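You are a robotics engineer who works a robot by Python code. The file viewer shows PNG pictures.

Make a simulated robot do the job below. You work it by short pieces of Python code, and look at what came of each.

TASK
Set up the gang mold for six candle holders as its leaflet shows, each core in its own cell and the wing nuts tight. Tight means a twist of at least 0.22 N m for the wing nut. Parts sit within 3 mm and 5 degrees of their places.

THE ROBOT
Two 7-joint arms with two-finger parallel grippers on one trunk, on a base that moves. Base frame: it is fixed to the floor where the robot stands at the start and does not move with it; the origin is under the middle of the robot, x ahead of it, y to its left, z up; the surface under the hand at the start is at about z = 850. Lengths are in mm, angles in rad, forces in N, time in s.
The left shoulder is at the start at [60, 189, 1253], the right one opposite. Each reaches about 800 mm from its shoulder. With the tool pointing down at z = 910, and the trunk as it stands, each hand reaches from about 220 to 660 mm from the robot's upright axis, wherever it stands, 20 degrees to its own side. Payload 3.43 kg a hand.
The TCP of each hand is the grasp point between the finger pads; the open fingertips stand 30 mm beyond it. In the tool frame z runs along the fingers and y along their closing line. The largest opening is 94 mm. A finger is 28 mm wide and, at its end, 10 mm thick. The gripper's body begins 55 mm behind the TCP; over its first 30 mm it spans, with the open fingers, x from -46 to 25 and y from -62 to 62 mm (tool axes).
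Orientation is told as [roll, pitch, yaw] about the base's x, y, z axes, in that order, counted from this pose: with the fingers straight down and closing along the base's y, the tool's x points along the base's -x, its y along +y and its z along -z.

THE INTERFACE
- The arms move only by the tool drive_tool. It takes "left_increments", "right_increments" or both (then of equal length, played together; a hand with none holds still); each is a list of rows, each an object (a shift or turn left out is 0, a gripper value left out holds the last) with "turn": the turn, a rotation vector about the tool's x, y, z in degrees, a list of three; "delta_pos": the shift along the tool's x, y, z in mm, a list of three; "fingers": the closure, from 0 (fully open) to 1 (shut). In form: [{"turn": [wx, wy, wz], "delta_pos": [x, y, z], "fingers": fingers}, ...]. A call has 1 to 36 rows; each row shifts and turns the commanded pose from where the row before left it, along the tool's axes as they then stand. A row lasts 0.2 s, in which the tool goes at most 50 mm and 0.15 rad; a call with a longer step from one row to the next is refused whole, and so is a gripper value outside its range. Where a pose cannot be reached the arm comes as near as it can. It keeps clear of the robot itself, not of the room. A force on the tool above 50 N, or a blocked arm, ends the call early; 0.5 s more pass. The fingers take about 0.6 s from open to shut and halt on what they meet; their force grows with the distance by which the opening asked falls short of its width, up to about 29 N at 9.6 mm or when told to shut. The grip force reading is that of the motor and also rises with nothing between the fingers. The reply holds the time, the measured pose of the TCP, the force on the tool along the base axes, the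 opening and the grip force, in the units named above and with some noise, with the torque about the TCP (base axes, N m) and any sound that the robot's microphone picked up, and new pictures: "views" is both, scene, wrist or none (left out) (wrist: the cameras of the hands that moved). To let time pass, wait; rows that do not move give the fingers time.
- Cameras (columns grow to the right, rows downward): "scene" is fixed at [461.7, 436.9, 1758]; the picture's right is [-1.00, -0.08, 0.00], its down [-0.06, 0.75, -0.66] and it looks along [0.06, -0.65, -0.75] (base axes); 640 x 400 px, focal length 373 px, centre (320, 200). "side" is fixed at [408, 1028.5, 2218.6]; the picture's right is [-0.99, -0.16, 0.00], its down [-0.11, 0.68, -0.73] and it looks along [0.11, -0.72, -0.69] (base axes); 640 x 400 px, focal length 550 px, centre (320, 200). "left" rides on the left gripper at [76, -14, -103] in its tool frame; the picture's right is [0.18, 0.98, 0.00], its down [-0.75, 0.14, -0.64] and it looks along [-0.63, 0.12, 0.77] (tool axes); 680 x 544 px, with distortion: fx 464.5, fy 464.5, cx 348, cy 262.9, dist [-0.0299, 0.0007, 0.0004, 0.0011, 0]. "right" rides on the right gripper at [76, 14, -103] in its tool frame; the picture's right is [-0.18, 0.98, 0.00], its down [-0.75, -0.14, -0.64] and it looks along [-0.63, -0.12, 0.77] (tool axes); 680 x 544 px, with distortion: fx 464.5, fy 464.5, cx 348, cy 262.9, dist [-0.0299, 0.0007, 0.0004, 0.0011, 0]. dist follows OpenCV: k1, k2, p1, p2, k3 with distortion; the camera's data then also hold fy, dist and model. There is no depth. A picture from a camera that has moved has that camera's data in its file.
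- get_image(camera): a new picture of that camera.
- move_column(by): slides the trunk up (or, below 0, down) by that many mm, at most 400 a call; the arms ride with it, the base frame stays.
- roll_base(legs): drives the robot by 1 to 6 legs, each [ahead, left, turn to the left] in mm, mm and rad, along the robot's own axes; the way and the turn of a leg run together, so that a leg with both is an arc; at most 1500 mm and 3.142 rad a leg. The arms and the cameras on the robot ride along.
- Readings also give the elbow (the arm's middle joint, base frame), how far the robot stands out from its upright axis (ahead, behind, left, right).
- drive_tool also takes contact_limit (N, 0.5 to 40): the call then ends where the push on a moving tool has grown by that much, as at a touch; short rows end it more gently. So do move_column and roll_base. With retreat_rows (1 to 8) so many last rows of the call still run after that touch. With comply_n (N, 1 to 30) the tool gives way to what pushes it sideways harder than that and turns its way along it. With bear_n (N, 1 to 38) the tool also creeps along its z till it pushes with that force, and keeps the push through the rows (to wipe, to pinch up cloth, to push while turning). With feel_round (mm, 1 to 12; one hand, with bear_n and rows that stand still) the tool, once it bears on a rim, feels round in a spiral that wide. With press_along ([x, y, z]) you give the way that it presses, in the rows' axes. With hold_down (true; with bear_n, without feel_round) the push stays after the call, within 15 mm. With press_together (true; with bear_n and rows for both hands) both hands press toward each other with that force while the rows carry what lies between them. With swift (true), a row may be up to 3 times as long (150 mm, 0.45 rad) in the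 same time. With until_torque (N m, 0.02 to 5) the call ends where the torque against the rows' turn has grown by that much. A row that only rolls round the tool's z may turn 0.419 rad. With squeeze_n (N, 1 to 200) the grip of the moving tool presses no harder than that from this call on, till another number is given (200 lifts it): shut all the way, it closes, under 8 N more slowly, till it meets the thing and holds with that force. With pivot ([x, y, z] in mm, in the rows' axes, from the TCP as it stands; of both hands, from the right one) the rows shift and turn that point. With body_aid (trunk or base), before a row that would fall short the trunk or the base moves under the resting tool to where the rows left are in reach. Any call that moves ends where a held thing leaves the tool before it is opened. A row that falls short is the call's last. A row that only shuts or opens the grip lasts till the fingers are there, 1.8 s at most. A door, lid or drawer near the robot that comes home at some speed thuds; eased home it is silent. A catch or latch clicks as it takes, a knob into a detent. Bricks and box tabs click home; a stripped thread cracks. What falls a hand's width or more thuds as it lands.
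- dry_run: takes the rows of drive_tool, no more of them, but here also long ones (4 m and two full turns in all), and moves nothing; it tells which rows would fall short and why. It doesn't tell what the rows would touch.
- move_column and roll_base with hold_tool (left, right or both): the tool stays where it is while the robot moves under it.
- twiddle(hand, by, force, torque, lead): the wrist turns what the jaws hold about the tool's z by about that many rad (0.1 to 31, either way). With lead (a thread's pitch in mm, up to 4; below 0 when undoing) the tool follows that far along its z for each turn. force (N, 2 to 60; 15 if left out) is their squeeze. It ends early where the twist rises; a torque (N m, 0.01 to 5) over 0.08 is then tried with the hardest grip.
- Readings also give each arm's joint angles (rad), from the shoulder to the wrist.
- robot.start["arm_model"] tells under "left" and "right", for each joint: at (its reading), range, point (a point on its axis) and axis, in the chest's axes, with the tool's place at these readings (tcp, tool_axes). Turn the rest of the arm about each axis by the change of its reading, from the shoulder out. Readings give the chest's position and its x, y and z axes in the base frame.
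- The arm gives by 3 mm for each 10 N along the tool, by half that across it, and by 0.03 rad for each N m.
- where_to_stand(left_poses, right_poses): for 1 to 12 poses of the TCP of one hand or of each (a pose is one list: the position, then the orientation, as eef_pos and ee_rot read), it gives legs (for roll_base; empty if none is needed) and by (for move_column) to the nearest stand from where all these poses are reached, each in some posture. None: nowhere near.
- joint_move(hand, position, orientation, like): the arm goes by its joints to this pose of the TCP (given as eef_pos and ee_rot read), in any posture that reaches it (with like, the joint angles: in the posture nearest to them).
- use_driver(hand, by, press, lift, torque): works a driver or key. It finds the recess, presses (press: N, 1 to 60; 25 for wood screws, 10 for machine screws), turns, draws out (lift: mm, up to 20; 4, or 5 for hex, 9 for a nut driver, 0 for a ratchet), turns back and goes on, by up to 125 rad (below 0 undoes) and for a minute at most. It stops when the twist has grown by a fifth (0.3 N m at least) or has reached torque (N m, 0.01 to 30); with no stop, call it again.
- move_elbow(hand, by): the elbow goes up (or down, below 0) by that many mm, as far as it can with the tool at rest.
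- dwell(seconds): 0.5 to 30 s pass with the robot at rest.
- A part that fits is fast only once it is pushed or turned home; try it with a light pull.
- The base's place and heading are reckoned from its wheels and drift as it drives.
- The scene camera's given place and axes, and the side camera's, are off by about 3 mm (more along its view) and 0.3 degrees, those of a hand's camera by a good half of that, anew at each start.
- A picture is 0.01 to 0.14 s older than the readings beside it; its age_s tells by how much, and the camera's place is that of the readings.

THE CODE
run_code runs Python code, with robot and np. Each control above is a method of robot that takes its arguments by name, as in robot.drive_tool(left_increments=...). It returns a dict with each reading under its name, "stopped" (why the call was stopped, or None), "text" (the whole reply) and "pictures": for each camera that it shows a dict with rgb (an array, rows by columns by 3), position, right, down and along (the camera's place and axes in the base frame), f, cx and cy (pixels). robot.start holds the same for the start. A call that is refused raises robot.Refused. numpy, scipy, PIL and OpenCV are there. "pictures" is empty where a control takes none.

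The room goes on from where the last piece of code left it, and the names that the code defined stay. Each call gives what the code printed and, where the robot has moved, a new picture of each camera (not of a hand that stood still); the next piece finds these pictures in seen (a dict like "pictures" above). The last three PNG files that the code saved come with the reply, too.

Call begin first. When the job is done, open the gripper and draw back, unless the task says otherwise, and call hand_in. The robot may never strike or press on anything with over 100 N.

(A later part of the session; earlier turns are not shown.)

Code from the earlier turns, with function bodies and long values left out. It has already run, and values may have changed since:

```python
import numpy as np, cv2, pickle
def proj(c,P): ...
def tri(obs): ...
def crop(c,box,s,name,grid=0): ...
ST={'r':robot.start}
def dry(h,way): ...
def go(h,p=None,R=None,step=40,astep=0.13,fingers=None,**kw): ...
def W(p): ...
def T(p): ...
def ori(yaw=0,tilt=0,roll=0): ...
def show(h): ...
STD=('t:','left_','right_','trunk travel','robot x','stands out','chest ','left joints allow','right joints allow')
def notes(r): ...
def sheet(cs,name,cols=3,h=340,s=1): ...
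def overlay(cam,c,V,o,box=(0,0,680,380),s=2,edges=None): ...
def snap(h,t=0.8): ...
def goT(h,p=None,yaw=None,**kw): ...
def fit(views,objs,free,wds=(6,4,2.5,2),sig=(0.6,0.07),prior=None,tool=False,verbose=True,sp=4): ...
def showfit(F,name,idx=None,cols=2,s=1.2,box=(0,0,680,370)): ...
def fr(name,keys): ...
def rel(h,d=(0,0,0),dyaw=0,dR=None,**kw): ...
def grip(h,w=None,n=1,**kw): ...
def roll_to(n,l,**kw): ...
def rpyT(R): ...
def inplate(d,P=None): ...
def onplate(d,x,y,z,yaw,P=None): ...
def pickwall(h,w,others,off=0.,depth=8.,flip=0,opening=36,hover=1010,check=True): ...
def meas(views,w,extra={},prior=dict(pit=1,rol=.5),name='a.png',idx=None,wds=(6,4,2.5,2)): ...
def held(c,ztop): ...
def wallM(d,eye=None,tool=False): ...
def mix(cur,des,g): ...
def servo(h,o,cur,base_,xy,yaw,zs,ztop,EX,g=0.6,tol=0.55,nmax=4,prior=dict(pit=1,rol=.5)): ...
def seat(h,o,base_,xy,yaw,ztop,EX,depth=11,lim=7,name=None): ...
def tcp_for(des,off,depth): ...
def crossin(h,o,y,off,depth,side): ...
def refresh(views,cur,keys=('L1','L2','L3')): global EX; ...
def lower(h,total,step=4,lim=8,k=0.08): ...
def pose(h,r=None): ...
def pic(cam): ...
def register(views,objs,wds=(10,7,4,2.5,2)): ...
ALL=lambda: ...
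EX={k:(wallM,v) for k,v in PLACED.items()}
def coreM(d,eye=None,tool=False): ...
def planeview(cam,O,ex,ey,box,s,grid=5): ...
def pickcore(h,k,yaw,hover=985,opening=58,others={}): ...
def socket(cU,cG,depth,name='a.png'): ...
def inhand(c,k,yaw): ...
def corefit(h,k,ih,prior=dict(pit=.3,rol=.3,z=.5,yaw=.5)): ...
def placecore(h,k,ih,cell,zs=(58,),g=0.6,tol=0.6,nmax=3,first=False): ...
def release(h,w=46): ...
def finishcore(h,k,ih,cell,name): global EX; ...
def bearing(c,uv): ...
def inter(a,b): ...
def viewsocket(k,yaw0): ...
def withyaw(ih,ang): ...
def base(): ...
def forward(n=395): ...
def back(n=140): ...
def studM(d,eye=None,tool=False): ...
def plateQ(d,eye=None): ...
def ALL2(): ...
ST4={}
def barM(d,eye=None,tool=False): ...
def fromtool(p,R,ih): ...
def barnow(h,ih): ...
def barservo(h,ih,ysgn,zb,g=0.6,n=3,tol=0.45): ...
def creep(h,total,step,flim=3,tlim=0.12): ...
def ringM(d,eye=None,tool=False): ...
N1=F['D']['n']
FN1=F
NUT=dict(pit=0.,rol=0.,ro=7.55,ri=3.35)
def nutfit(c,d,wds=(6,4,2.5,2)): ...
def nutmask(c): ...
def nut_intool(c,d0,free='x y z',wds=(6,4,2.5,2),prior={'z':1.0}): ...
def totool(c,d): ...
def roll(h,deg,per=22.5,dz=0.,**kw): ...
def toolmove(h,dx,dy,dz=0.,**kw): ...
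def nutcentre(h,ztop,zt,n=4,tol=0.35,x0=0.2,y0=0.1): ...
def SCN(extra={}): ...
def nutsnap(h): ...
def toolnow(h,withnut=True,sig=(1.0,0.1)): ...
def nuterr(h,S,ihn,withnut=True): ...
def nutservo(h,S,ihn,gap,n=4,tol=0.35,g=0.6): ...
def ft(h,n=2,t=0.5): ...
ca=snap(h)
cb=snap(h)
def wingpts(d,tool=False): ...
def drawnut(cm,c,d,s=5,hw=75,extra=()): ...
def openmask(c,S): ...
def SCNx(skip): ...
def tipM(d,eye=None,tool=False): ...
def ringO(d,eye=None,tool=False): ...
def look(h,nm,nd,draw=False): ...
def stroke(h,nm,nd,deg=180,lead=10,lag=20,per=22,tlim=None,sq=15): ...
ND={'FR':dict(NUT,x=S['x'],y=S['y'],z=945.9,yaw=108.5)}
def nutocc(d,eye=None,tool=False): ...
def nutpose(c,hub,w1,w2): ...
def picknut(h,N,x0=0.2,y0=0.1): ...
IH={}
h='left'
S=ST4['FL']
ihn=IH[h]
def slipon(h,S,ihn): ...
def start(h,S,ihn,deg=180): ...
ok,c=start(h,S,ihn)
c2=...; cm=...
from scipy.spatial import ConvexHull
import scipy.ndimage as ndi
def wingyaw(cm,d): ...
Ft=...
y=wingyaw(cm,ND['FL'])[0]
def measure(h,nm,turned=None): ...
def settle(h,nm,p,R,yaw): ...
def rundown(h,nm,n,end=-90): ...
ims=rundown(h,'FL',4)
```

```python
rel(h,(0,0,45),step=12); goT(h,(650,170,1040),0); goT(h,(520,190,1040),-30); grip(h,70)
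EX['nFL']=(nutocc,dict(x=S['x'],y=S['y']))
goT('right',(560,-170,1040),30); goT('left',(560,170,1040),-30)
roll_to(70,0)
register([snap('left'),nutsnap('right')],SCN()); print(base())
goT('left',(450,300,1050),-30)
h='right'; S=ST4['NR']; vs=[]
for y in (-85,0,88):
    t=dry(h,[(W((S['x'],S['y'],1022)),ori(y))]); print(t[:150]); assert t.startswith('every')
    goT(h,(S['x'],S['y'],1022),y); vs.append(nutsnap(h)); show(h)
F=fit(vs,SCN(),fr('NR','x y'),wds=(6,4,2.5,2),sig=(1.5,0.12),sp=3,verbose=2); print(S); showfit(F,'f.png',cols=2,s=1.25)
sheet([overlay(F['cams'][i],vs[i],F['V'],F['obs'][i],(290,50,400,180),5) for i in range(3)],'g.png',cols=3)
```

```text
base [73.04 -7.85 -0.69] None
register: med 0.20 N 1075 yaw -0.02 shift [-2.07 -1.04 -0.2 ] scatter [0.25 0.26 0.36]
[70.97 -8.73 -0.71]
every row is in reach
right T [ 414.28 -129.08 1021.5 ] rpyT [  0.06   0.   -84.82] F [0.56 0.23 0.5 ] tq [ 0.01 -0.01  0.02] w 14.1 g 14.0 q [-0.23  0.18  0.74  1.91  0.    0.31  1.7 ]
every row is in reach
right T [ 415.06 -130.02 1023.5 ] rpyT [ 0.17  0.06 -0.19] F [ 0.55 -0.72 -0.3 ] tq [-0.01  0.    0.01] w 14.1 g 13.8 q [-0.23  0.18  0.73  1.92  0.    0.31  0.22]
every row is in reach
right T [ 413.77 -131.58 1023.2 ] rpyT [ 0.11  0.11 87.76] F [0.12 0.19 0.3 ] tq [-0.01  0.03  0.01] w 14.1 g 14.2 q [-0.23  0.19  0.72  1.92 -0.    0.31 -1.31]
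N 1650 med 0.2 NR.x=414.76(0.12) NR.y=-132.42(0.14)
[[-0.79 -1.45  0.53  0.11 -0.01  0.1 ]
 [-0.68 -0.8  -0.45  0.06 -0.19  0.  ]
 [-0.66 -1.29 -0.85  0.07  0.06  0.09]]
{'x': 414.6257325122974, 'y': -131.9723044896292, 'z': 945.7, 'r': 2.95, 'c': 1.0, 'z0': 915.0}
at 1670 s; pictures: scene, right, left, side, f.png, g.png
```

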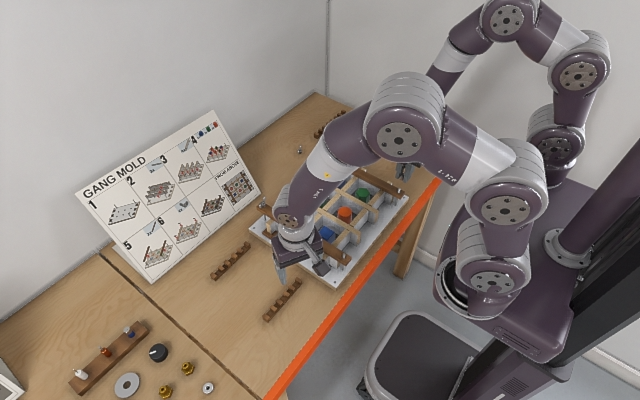

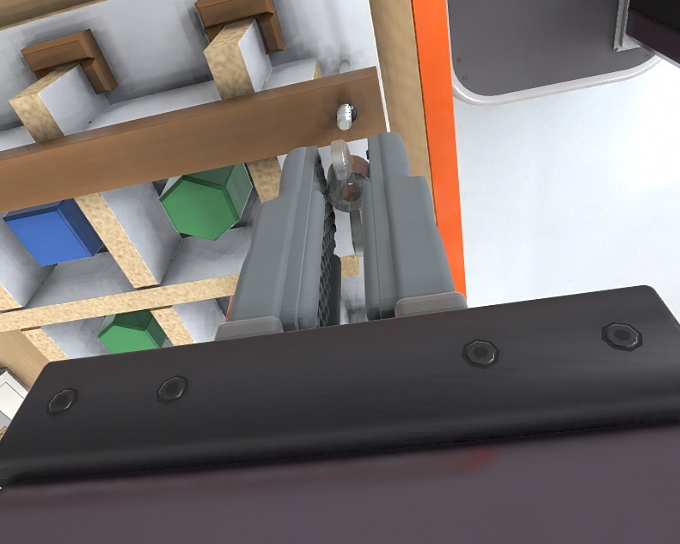

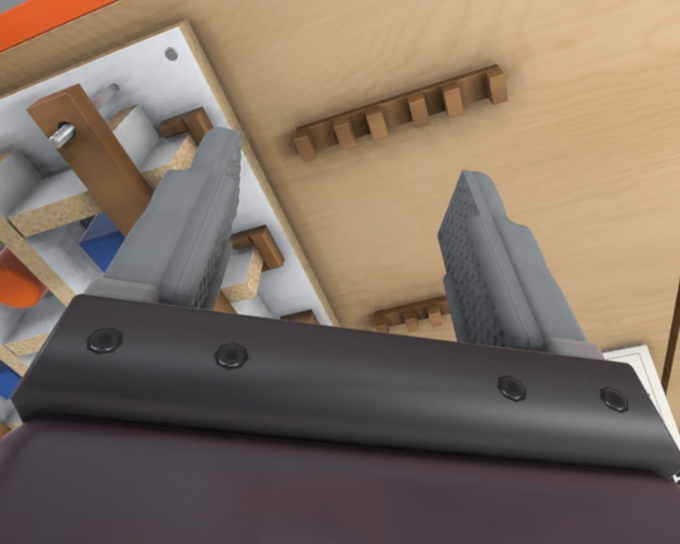

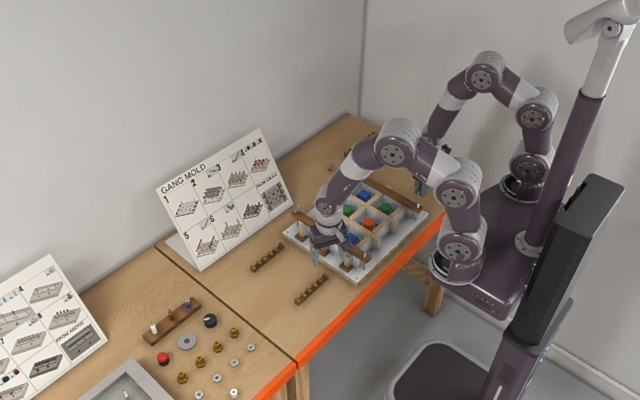

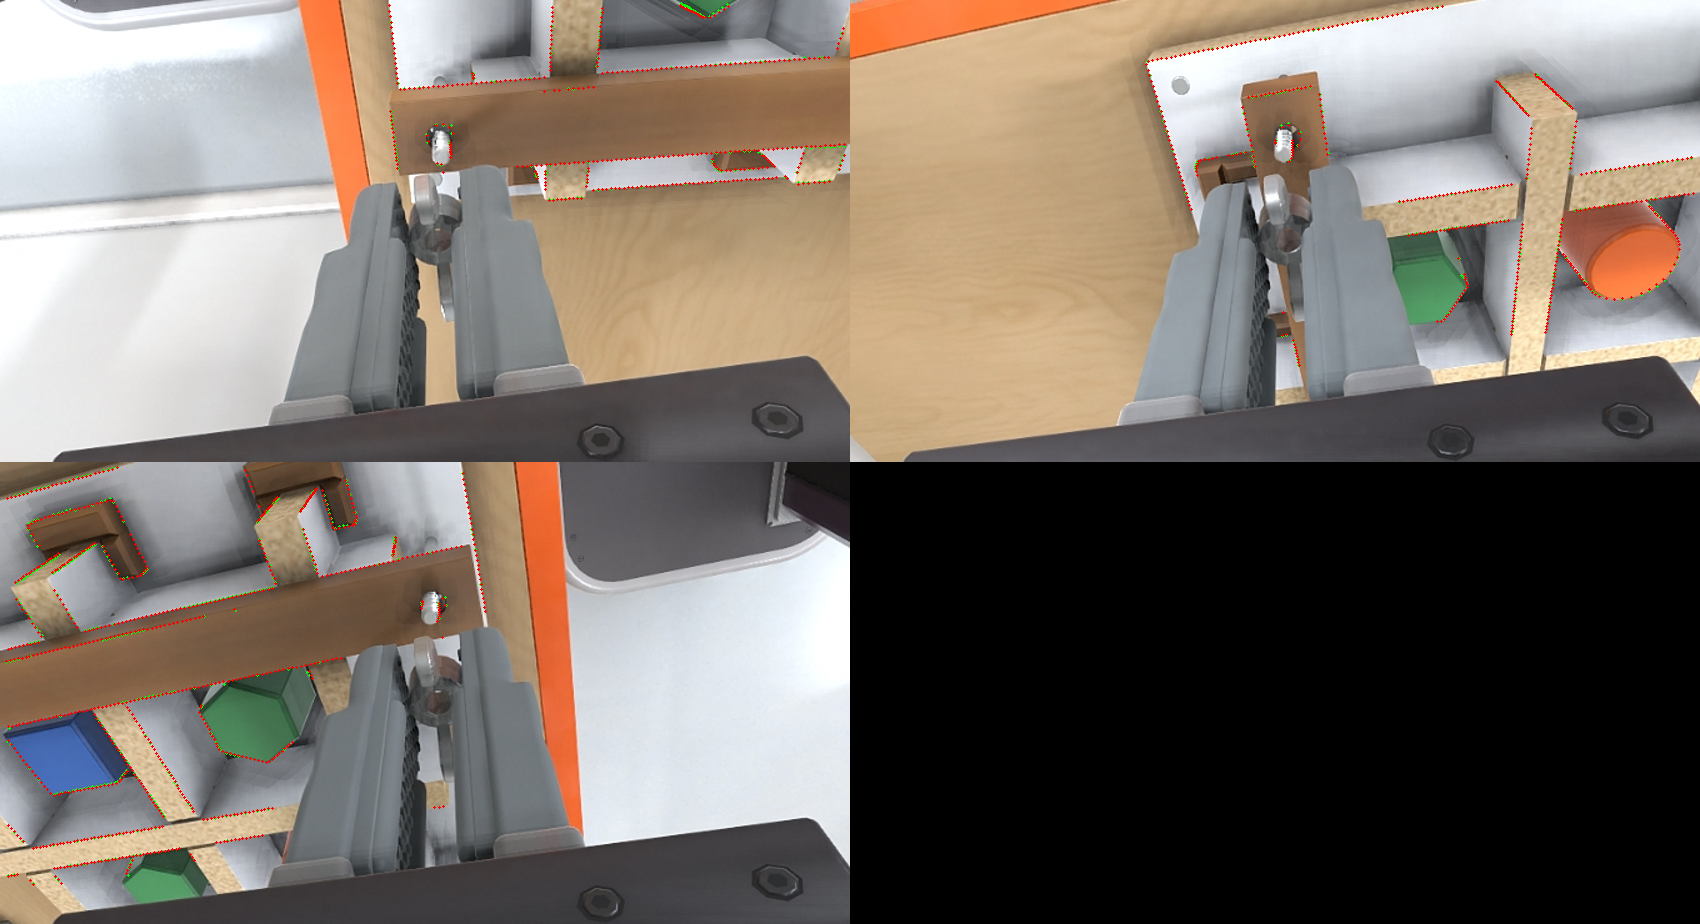

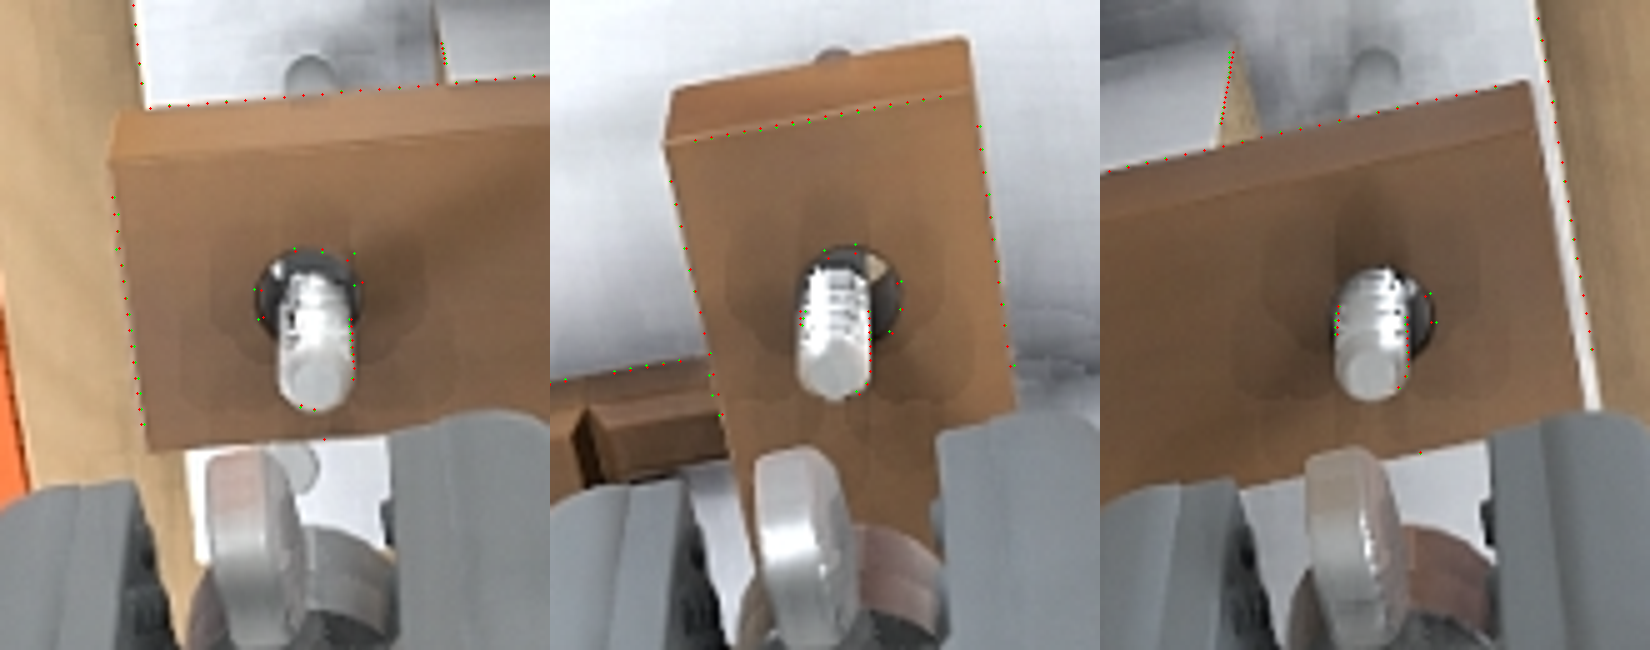

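```python
pts=[np.array(q)/5-.5+(290,50) for q in ((316,385),(833-550,373),(1370-1100,376))]
p,e=tri([(cm,q) for cm,q in zip(F['cams'],pts)]); p=T(p); print(p,e)
ST4['NR'].update(x=float((p[0]+F['D']['NR']['x'])/2),y=float((p[1]+F['D']['NR']['y'])/2)); S=ST4['NR']; ihn=IH[h]
e,c,F=nutservo(h,S,ihn,10,n=1)
e,c,F=nutservo(h,S,ihn,2.5)
e,c0=slipon(h,S,ihn); assert -12<e[2]<-8.5
ok,c=start(h,S,ihn); print(ok)
ims=[crop(c0,(270,110,430,270),3.5,None),crop(c,(270,110,430,270),3.5,None)]
if ok:
    grip(h,54); roll(h,-180)
    ND['NR']=dict(NUT,x=S['x'],y=S['y'],z=945.9,yaw=100.)
    p,R,I=measure(h,'NR'); ims.append(I)
sheet(ims,'f.png',cols=3)
```

```text
[ 414.62 -132.41  946.3 ] [array([ 0.1, -0.2]), array([0.4, 0.9]), array([ 0.9, -0.7])]
nut err [-2.24  0.17 43.19] [ 0.14  0.08 87.82] 0.22 789
nut err [-0.25  0.39 10.47] [ 0.08 -0.   87.83] 0.26 642
nut err [-0.23  0.38 10.49] [ 0.07  0.02 87.83] 0.26 643
nut err [0.19 0.25 2.57] [ 0.07 -0.01 87.84] 0.25 629
0 [ 0.34  0.17 -0.15] [ 0.12 -0.02 -0.27] [-0.01  0.    0.02] 14.1
1 [-0.8   0.25 -1.97] [ 0.56 -0.3  -0.34] [-0.03 -0.03  0.01] 14.1
2 [-0.22 -0.47 -4.33] [ 0.05 -0.25 -0.2 ] [0.01 0.01 0.04] 14.1
3 [-0.05 -0.51 -6.14] [-0.1   0.5  -0.29] [-0.    0.02  0.02] 14.1
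4 [ 0.08 -0.41 -7.83] [-0.12  1.22 -0.34] [0.02 0.01 0.02] 14.1
5 [ 0.2  -0.34 -8.6 ] [-0.15  0.36 -0.44] [0.01 0.01 0.01] 14.1
6 [-0.07 -0.01 -9.26] [-0.65 -0.14  1.44] [-0.01 -0.01  0.01] 14.1
7 [-0.06 -0.02 -9.26] [-1.05 -0.12  5.02] [ 0.    0.04 -0.01] 14.1
0 [ 0.05  0.41 -9.87] [ 0.02  0.15 43.01] [-0.79  0.14  2.06] [ 0.01 -0.   -0.03] 14.1 0.16
1 [  0.16   0.13 -10.33] [ 0.25 -0.21 -2.  ] [-0.34  0.2   1.8 ] [ 0.01  0.08 -0.02] 13.5 0.19
2 [  0.14  -0.1  -10.24] [  0.02   0.15 -47.08] [-1.31  2.69 -0.73] [0.07 0.01 0.02] 13.6 0.25
3 [  0.08  -0.27 -10.14] [ -0.21   0.23 -92.13] [-2.11  2.55 -0.83] [0.06 0.   0.02] 13.6 0.1
pull [  0.09  -0.29 -10.11] [-2.66  3.21 -1.03]
pull [  0.09  -0.32 -10.19] [-1.21  0.62 -3.96]
True
  NR wings 108 total 0 z 945.90 (seen 945.92) score 7.0/4.3
at 1710 s; pictures: scene, right, side, f.png
```

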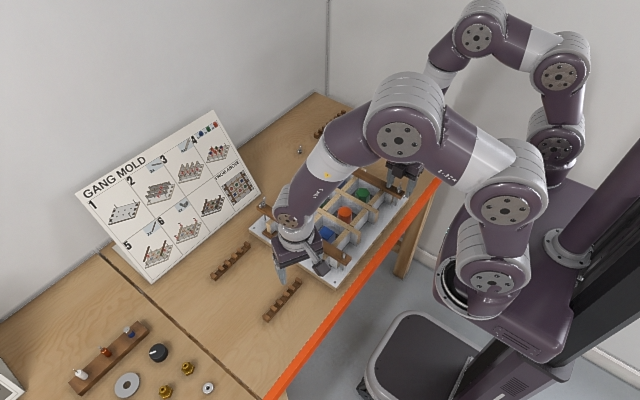

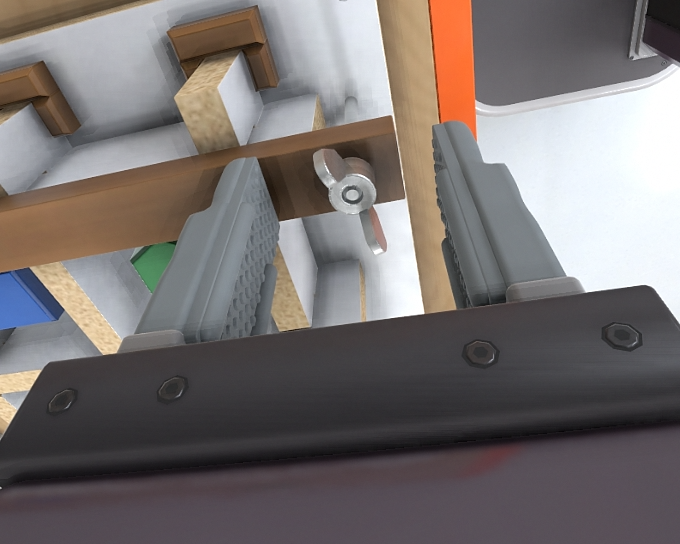

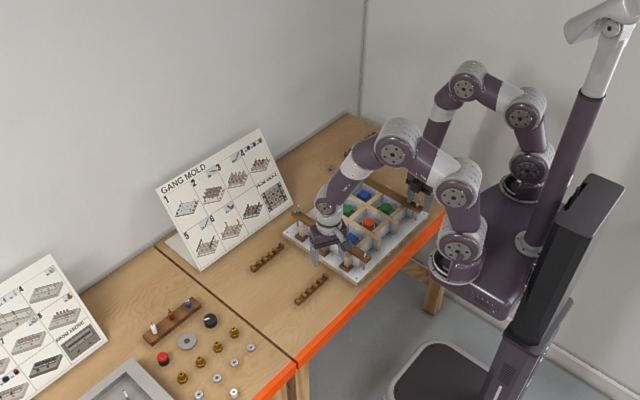

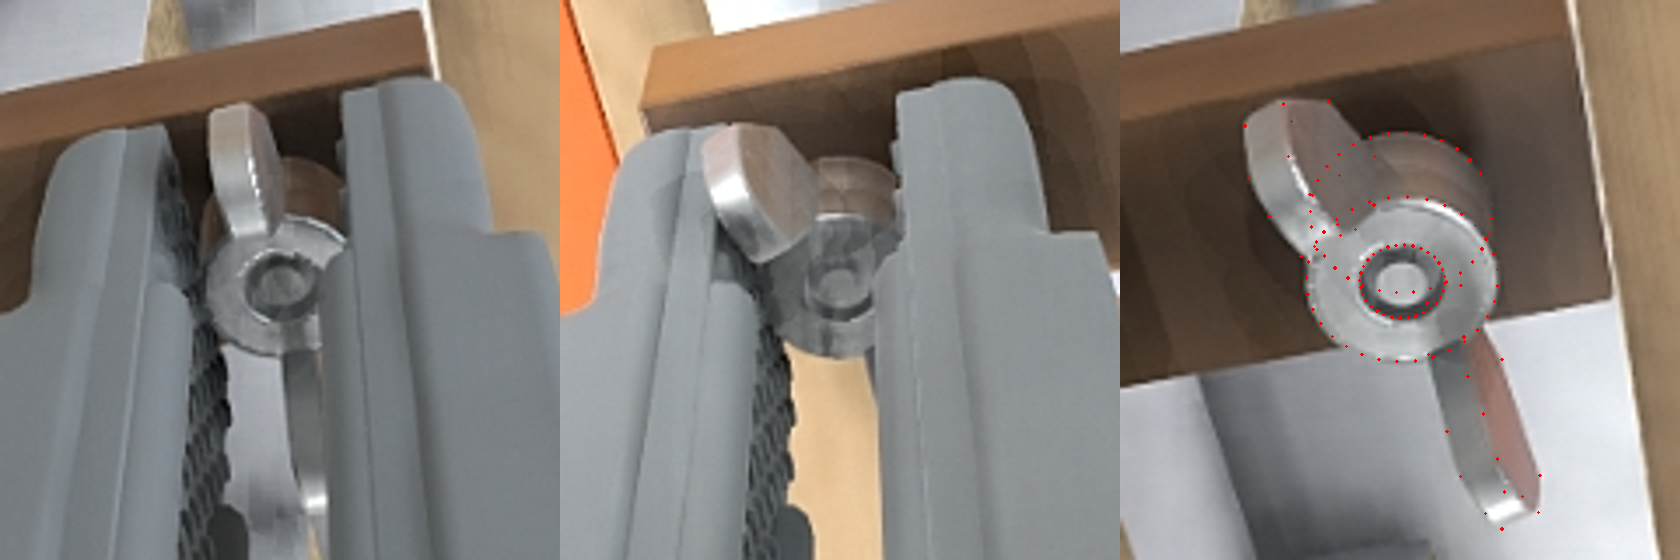

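```python
ims=rundown(h,'NR',5); sheet(ims,'f.png',cols=3)
```

```text
NR wings 108 total 0 z 945.90 (seen 945.87) score 6.9/4.4
e [ 0.39 -1.03  0.68] | F [-2.29 -1.   -0.14] [ 1.87 -2.    0.12] tq [ 0.03 -0.05  0.04] w 13.4 
  NR wings 110 total 178 z 945.41 (seen 945.51) score 6.9/4.0
e [-0.58  0.26  1.65] | F [-1.14  0.77  2.12] [-0.8   0.57  0.04] tq [ 0.01 -0.   -0.04] w 13.7 
  NR wings 110 total 358 z 944.91 (seen 945.09) score 6.9/4.2
e [0.41 0.27 0.67] | F [-0.47  0.35  0.15] [-0.82  0.47  0.  ] tq [ 0.03 -0.05 -0.01] w 13.3 
  NR wings 110 total 538 z 944.41 (seen 944.58) score 6.9/4.0
e [0.18 0.38 0.6 ] | F [-0.58  0.39  0.25] [-0.78  0.12 -0.26] tq [ 0.07 -0.05 -0.04] w 13.7 
  NR wings 110 total 718 z 943.91 (seen 944.21) score 6.9/3.9
e [0.02 0.35 1.32] | F [-0.94  0.49  1.95] [-2.88  3.45  0.41] tq [ 0.04 -0.05  0.03] w 13.4 
  NR wings 109 total 899 z 943.40 (seen 943.67) score 6.9/4.1
at 1761 s; pictures: scene, side, f.png
```

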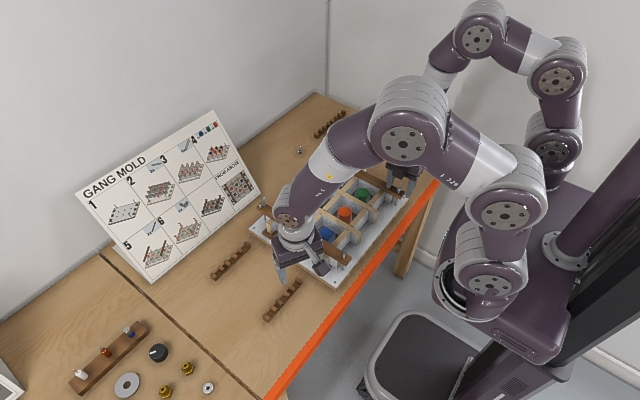

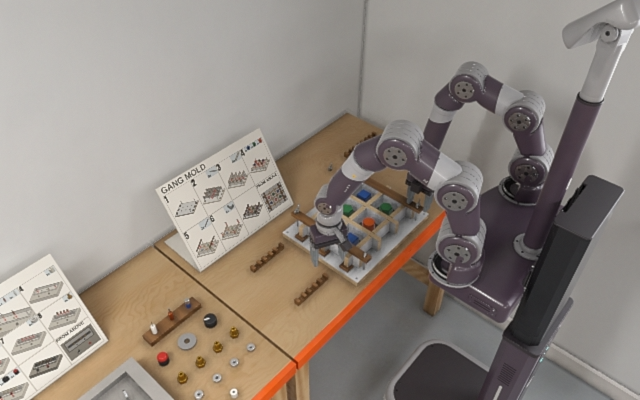

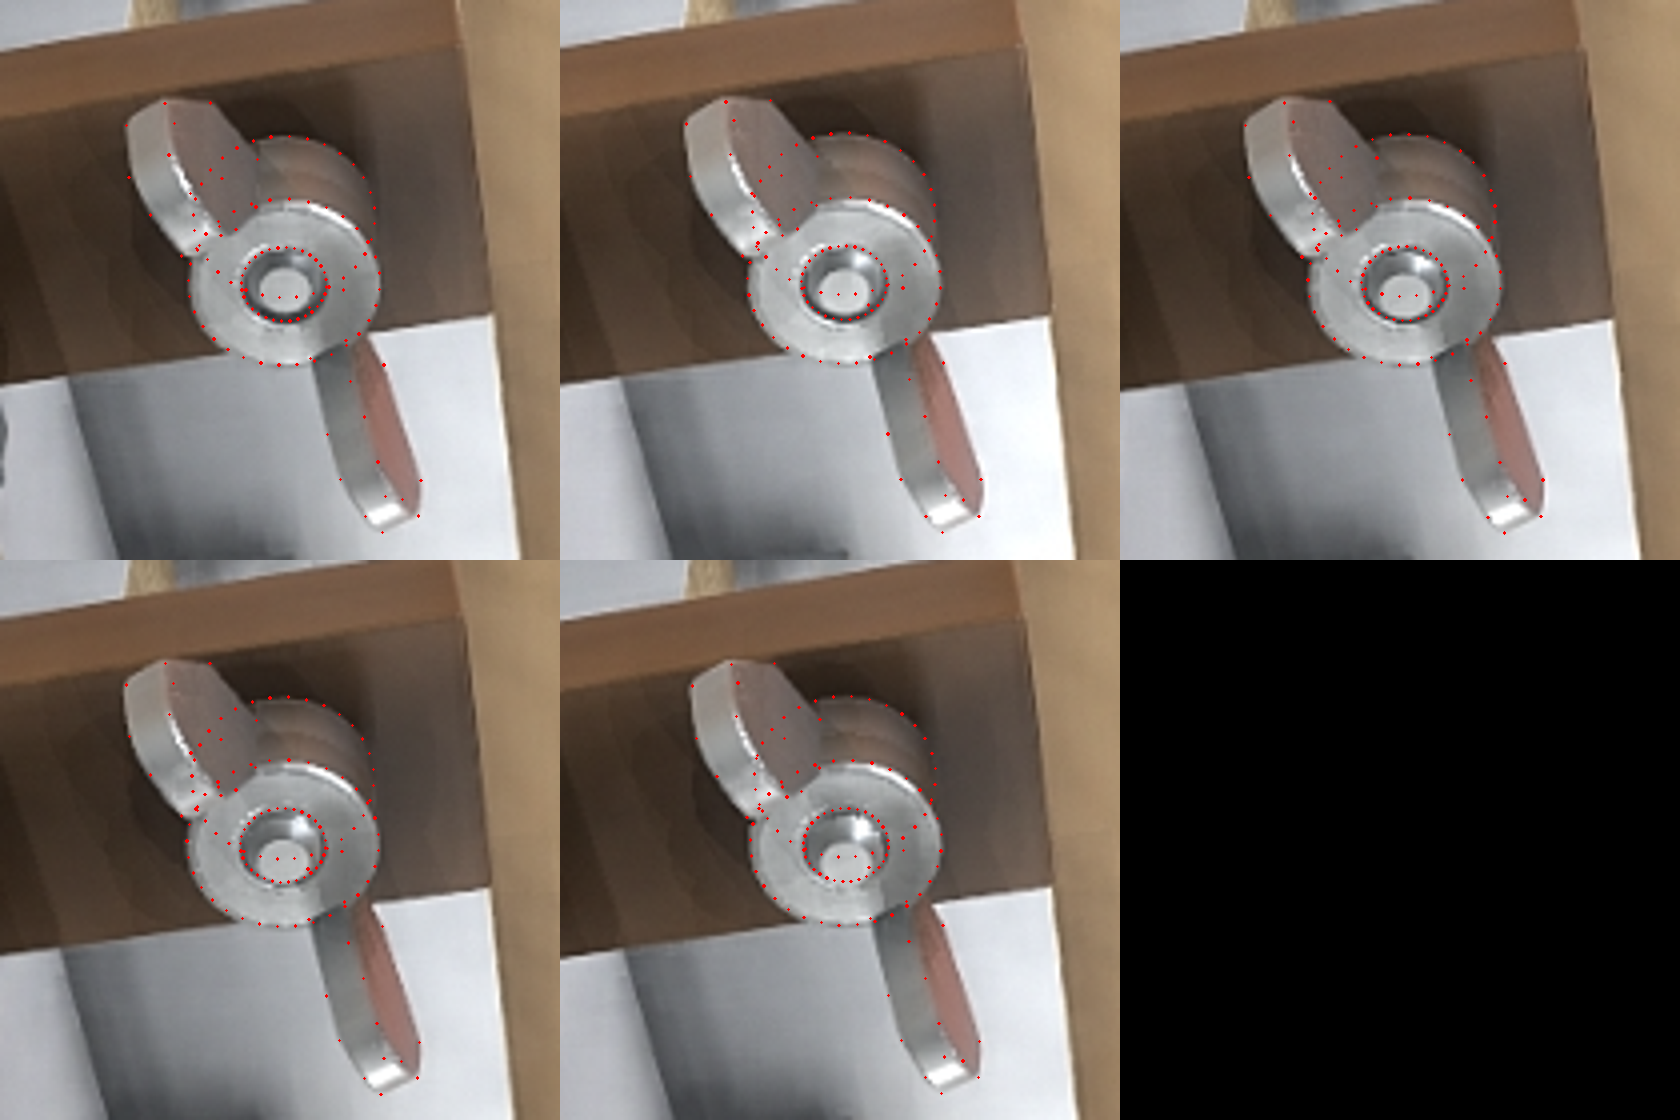

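```python
def tz(h,n=4):
    Fq,tq=ft(h,n,0.5); return Fq,tq
def snug(h,nm,lim=0.07,step=30,end=-92,maxstrokes=4,sq=25,nread=3):
    ims=[]; p,R,I=measure(h,nm); hit=False
    for i in range(maxstrokes):
        y0=ND[nm]['yaw']-8
        if y0<30: y0+=180 if y0+180<135 else 0
        settle(h,nm,p,R,y0); grip(h,None,squeeze_n=sq)
        while True:
            y=rpyT(pose(h)[1])[2]
            if y<end+4: break
            r=roll(h,min(step,y-end),per=5,until_torque=lim+0.04); Fq,tq=tz(h,nread)
            print('yaw %.1f'%rpyT(pose(h)[1])[2],'F',Fq,'tq',tq.round(3),'w',ST['r'][h+'_width'],r['stopped'] or '')
            if tq[2]>lim: hit=True; break
        yend=rpyT(pose(h)[1])[2]
        if hit: roll(h,-3,per=3)
        grip(h,54)
        if not hit: roll(h,-180)
        p,R,I=measure(h,nm,max(0,y0-yend-10)); ims.append(I)
        if hit: break
    return hit,ims
hit,ims=snug(h,'NR'); print(hit); sheet(ims,'f.png',cols=3)
```

```text
w by the amount asked; the commanded pose is now the measured one
yaw 58.5 F [-1.43 -0.07 -0.1 ] tq [-0.05  0.03 -0.04] w 13.4 stopped in row 2 (right hand): the torque grew by the amount asked; the commanded pose is now the measured one
  >> stopped in row 2 (right hand): the torque grew by the amount asked; the commanded pose is now the measured one
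STOP: stopped in row 2 (right hand): the torque grew by the amount asked; the commanded pose is now the measured one
yaw 56.2 F [-1.45 -0.01 -0.01] tq [-0.04 -0.02 -0.04] w 13.4 stopped in row 2 (right hand): the torque grew by the amount asked; the commanded pose is now the measured one
  >> stopped in row 2 (right hand): the torque grew by the amount asked; the commanded pose is now the measured one
STOP: stopped in row 2 (right hand): the torque grew by the amount asked; the commanded pose is now the measured one
yaw 54.1 F [-1.59  0.12  0.08] tq [-0.06 -0.06 -0.03] w 13.4 stopped in row 2 (right hand): the torque grew by the amount asked; the commanded pose is now the measured one
  >> stopped in row 2 (right hand): the torque grew by the amount asked; the commanded pose is now the measured one
STOP: stopped in row 2 (right hand): the torque grew by the amount asked; the commanded pose is now the measured one
yaw 51.8 F [-1.57  0.05  0.09] tq [-0.08 -0.03 -0.05] w 13.4 stopped in row 2 (right hand): the torque grew by the amount asked; the commanded pose is now the measured one
  >> stopped in row 2 (right hand): the torque grew by the amount asked; the commanded pose is now the measured one
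STOP: stopped in row 2 (right hand): the torque grew by the amount asked; the commanded pose is now the measured one
yaw 49.5 F [-1.25  0.04  0.01] tq [-0.06 -0.03 -0.04] w 13.5 stopped in row 2 (right hand): the torque grew by the amount asked; the commanded pose is now the measured one
  >> stopped in row 2 (right hand): the torque grew by the amount asked; the commanded pose is now the measured one
STOP: stopped in row 2 (right hand): the torque grew by the amount asked; the commanded pose is now the measured one
yaw 47.4 F [-1.63  0.32  0.16] tq [-0.02 -0.04 -0.06] w 13.5 stopped in row 2 (right hand): the torque grew by the amount asked; the commanded pose is now the measured one
  >> stopped in row 2 (right hand): the torque grew by the amount asked; the commanded pose is now the measured one
STOP: stopped in row 2 (right hand): the torque grew by the amount asked; the commanded pose is now the measured one
yaw 45.0 F [-1.25 -0.12  0.09] tq [-0.04 -0.02 -0.05] w 13.5 stopped in row 2 (right hand): the torque grew by the amount asked; the commanded pose is now the measured one
  >> stopped in row 2 (right hand): the torque grew by the amount asked; the commanded pose is now the measured one
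STOP: stopped in row 2 (right hand): the torque grew by the amount asked; the commanded pose is now the measured one
yaw 43.2 F [-1.55  0.22  0.15] tq [-0.09 -0.02 -0.05] w 13.5 stopped in row 2 (right hand): the torque grew by the amount asked; the commanded pose is now the measured one
  >> stopped in row 2 (right hand): the torque grew by the amount asked; the commanded pose is now the measured one
STOP: stopped in row 2 (right hand): the torque grew by the amount asked; the commanded pose is now the measured one
yaw 40.5 F [-1.64  0.34  0.03] tq [-0.09 -0.02 -0.07] w 13.4 stopped in row 2 (right hand): the torque grew by the amount asked; the commanded pose is now the measured one
  >> stopped in row 2 (right hand): the torque grew by the amount asked; the commanded pose is now the measured one
STOP: stopped in row 2 (right hand): the torque grew by the amount asked; the commanded pose is now the measured one
yaw 38.8 F [-1.26  0.48 -0.23] tq [-0.07  0.02 -0.07] w 13.5 stopped in row 2 (right hand): the torque grew by the amount asked; the commanded pose is now the measured one
  >> stopped in row 2 (right hand): the torque grew by the amount asked; the commanded pose is now the measured one
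STOP: stopped in row 2 (right hand): the torque grew by the amount asked; the commanded pose is now the measured one
yaw 36.0 F [-1.34  0.36  0.11] tq [-0.04  0.03 -0.05] w 13.4 stopped in row 2 (right hand): the torque grew by the amount asked; the commanded pose is now the measured one
  >> stopped in row 2 (right hand): the torque grew by the amount asked; the commanded pose is now the measured one
STOP: stopped in row 2 (right hand): the torque grew by the amount asked; the commanded pose is now the measured one
yaw 34.3 F [-1.05  0.4  -0.07] tq [-0.04 -0.01 -0.07] w 13.4 stopped in row 2 (right hand): the torque grew by the amount asked; the commanded pose is now the measured one
  >> stopped in row 2 (right hand): the torque grew by the amount asked; the commanded pose is now the measured one
STOP: stopped in row 2 (right hand): the torque grew by the amount asked; the commanded pose is now the measured one
yaw 32.3 F [-1.36  0.32  0.08] tq [-0.06  0.03 -0.05] w 13.4 stopped in row 2 (right hand): the torque grew by the amount asked; the commanded pose is now the measured one
  >> stopped in row 2 (right hand): the torque grew by the amount asked; the commanded pose is now the measured one
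STOP: stopped in row 2 (right hand): the torque grew by the amount asked; the commanded pose is now the measured one
yaw 30.1 F [-1.28  0.17 -0.  ] tq [-0.06 -0.01 -0.05] w 13.4 stopped in row 2 (right hand): the torque grew by the amount asked; the commanded pose is now the measured one
  >> stopped in row 2 (right hand): the torque grew by the amount asked; the commanded pose is now the measured one
STOP: stopped in row 2 (right hand): the torque grew by the amount asked; the commanded pose is now the measured one
yaw 27.9 F [-1.47  0.21  0.01] tq [-0.06  0.01 -0.06] w 13.4 stopped in row 2 (right hand): the torque grew by the amount asked; the commanded pose is now the measured one
  >> stopped in row 2 (right hand): the torque grew by the amount asked; the commanded pose is now the measured one
STOP: stopped in row 2 (right hand): the torque grew by the amount asked; the commanded pose is now the measured one
yaw 25.6 F [-1.11  0.44 -0.06] tq [-0.05  0.03 -0.04] w 13.4 stopped in row 2 (right hand): the torque grew by the amount asked; the commanded pose is now the measured one
  >> stopped in row 2 (right hand): the torque grew by the amount asked; the commanded pose is now the measured one
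STOP: stopped in row 2 (right hand): the torque grew by the amount asked; the commanded pose is now the measured one
yaw 23.9 F [-0.88  0.55  0.09] tq [-0.04  0.01 -0.08] w 13.4 stopped in row 2 (right hand): the torque grew by the amount asked; the commanded pose is now the measured one
  >> stopped in row 2 (right hand): the torque grew by the amount asked; the commanded pose is now the measured one
STOP: stopped in row 2 (right hand): the torque grew by the amount asked; the commanded pose is now the measured one
yaw 21.8 F [-0.54  0.15  0.13] tq [-0.    0.02 -0.06] w 13.4 stopped in row 2 (right hand): the torque grew by the amount asked; the commanded pose is now the measured one
  >> stopped in row 2 (right hand): the torque grew by the amount asked; the commanded pose is now the measured one
STOP: stopped in row 2 (right hand): the torque grew by the amount asked; the commanded pose is now the measured one
yaw 20.4 F [ 0.88  0.93 -0.17] tq [ 0.04 -0.02 -0.01] w 13.5 stopped in row 2 (right hand): the torque grew by the amount asked; the commanded pose is now the measured one
  >> stopped in row 2 (right hand): the torque grew by the amount asked; the commanded pose is now the measured one
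STOP: stopped in row 2 (right hand): the torque grew by the amount asked; the commanded pose is now the measured one
yaw 19.3 F [ 1.12  0.93 -0.17] tq [ 0.03 -0.01  0.09] w 13.5 stopped in row 2 (right hand): the torque grew by the amount asked; the commanded pose is now the measured one
  NR wings 39 total 1509 z 941.71 (seen 942.32) score 6.9/3.7
True
at 2010 s; pictures: scene, right, side, f.png
```

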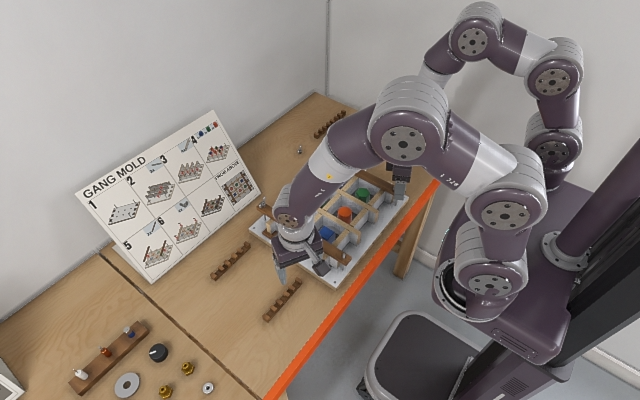

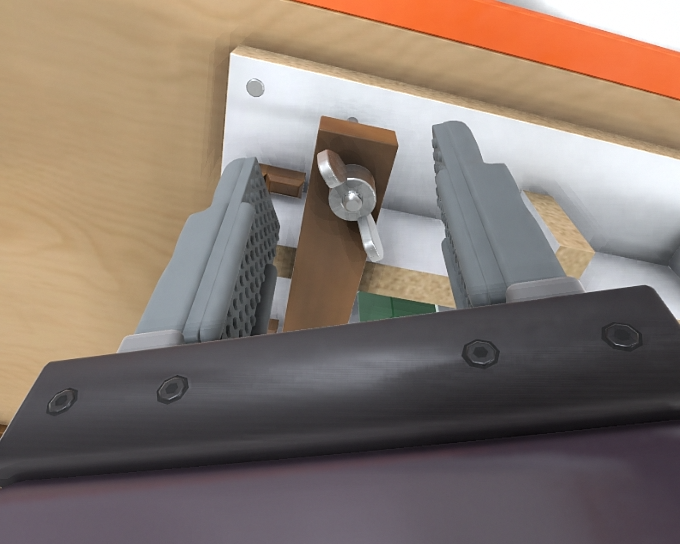

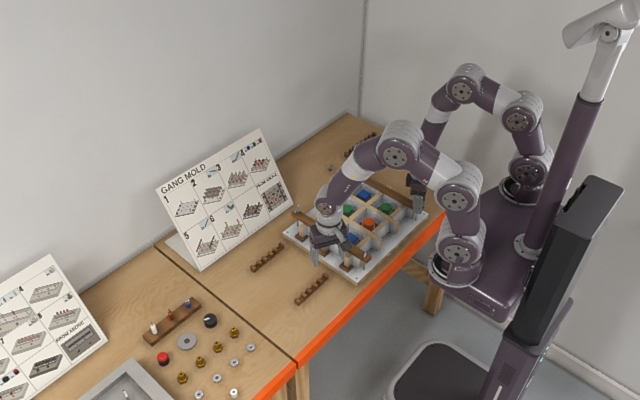

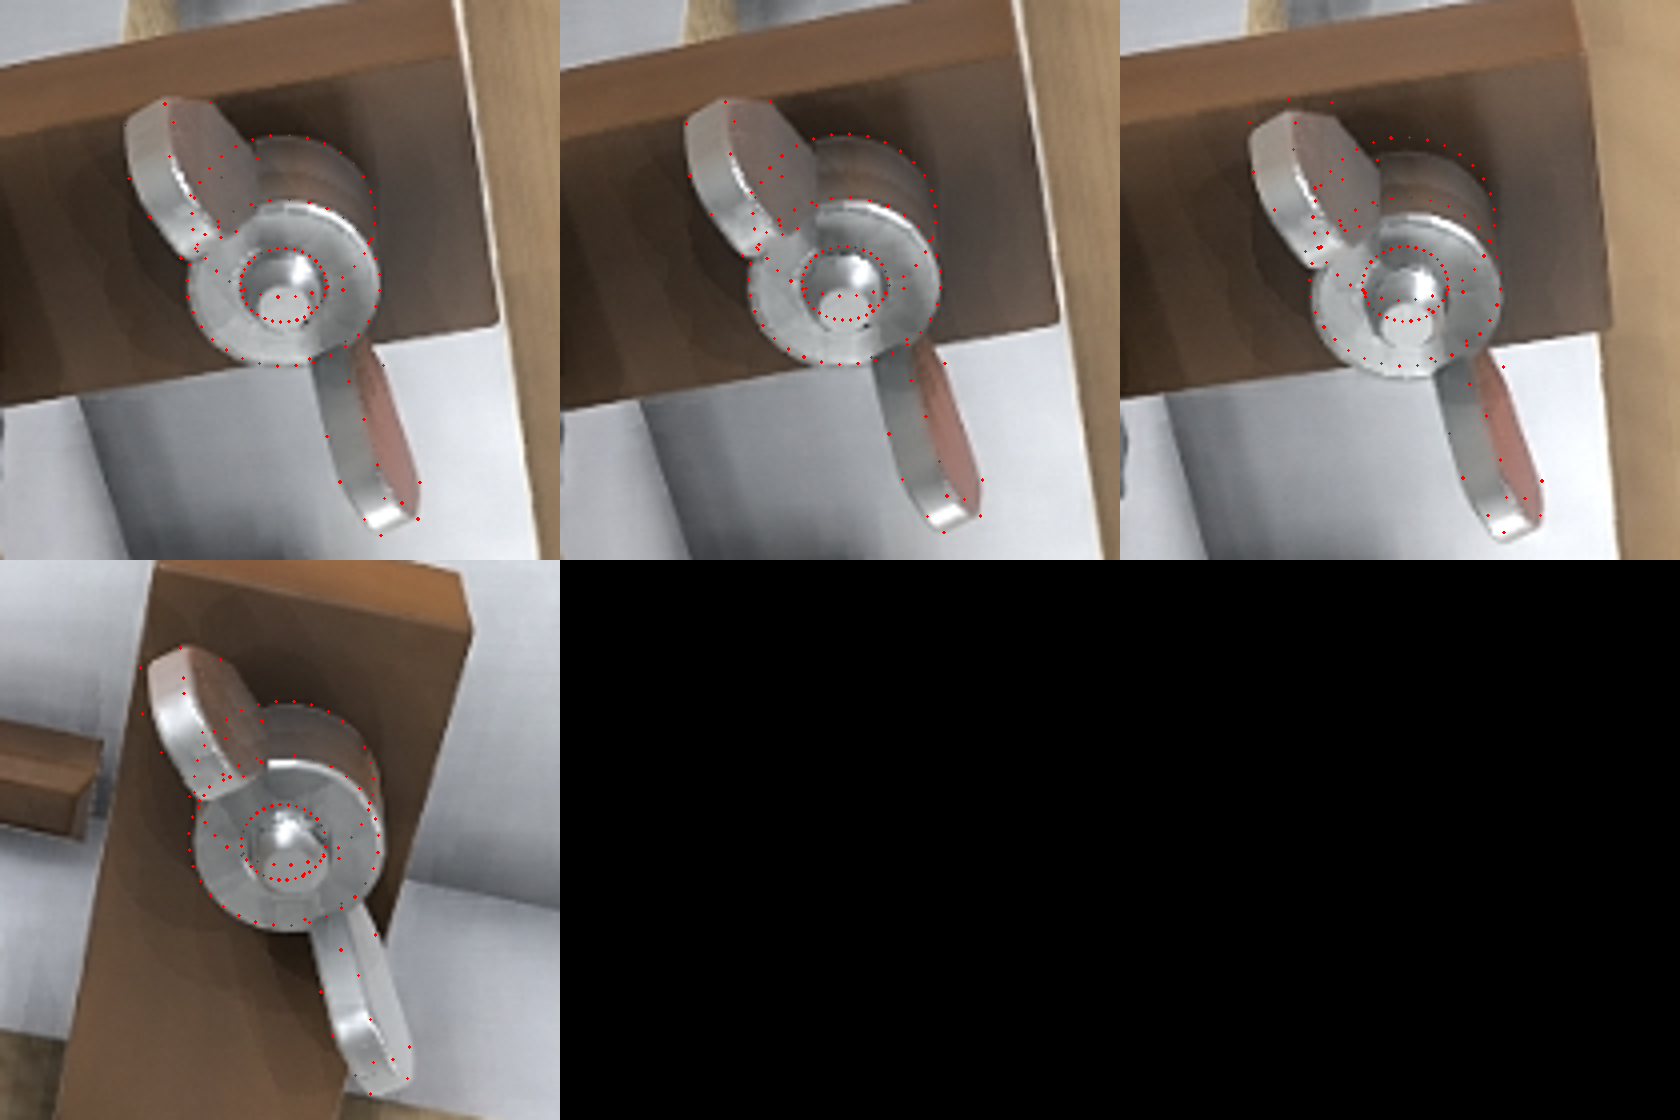

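```python
LOG=[]
_notes=notes
def notes(r):
    for l in r['text'].split('\n'):
        if l.strip() and not l.startswith(STD):
            LOG.append((r['t'],l))
            if 'torque grew' not in l: print('  >>',l)
rel(h,(0,0,45),step=12); grip(h,70)
EX['nNR']=(nutocc,dict(x=ST4['NR']['x'],y=ST4['NR']['y']))
VW=[]
for p,R in [((440,-175,1010),ori(70)),((560,-165,1020),ori(80)),((560,-215,985),ori(80,22)),((440,-215,975),ori(85,25)),((600,-110,1020),ori(-80))]:
    t=dry(h,[(W(p),R)])
    if not t.startswith('every'): print(p,t[:200]); continue
    if p[1]>-150: goT(h,(560,-200,1030),60)
    go(h,W(p),R); VW.append(snap(h))
o=SCN(); 
F=fit(VW,o,fr('BR','x y z yaw pit'),wds=(6,4,2.5,2),sig=(1.5,0.12),sp=3,verbose=2); print(inplate(F['D']['BR'])); showfit(F,'f.png',cols=2,s=1.25)
```

```text
N 4113 med 0.18 BR.x=538.12(23.38) BR.y=-134.69(0.22) BR.z=932.53(0.15) BR.yaw=-0.51(0.03) BR.pit=-0.30(0.04)
[[-0.65 -0.2   0.47  0.16  0.01  0.01]
 [-0.54 -0.69 -0.46  0.03  0.12  0.01]
 [ 0.03 -0.82  0.19 -0.08  0.1   0.09]
 [-0.39 -0.86 -0.32 -0.1   0.02 -0.03]
 [ 1.13 -1.14 -0.68  0.01  0.26 -0.06]]
[ -18.58 -144.38   64.5     0.6    -0.3     0.  ]
at 2027 s; pictures: scene, right, side, f.png
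```

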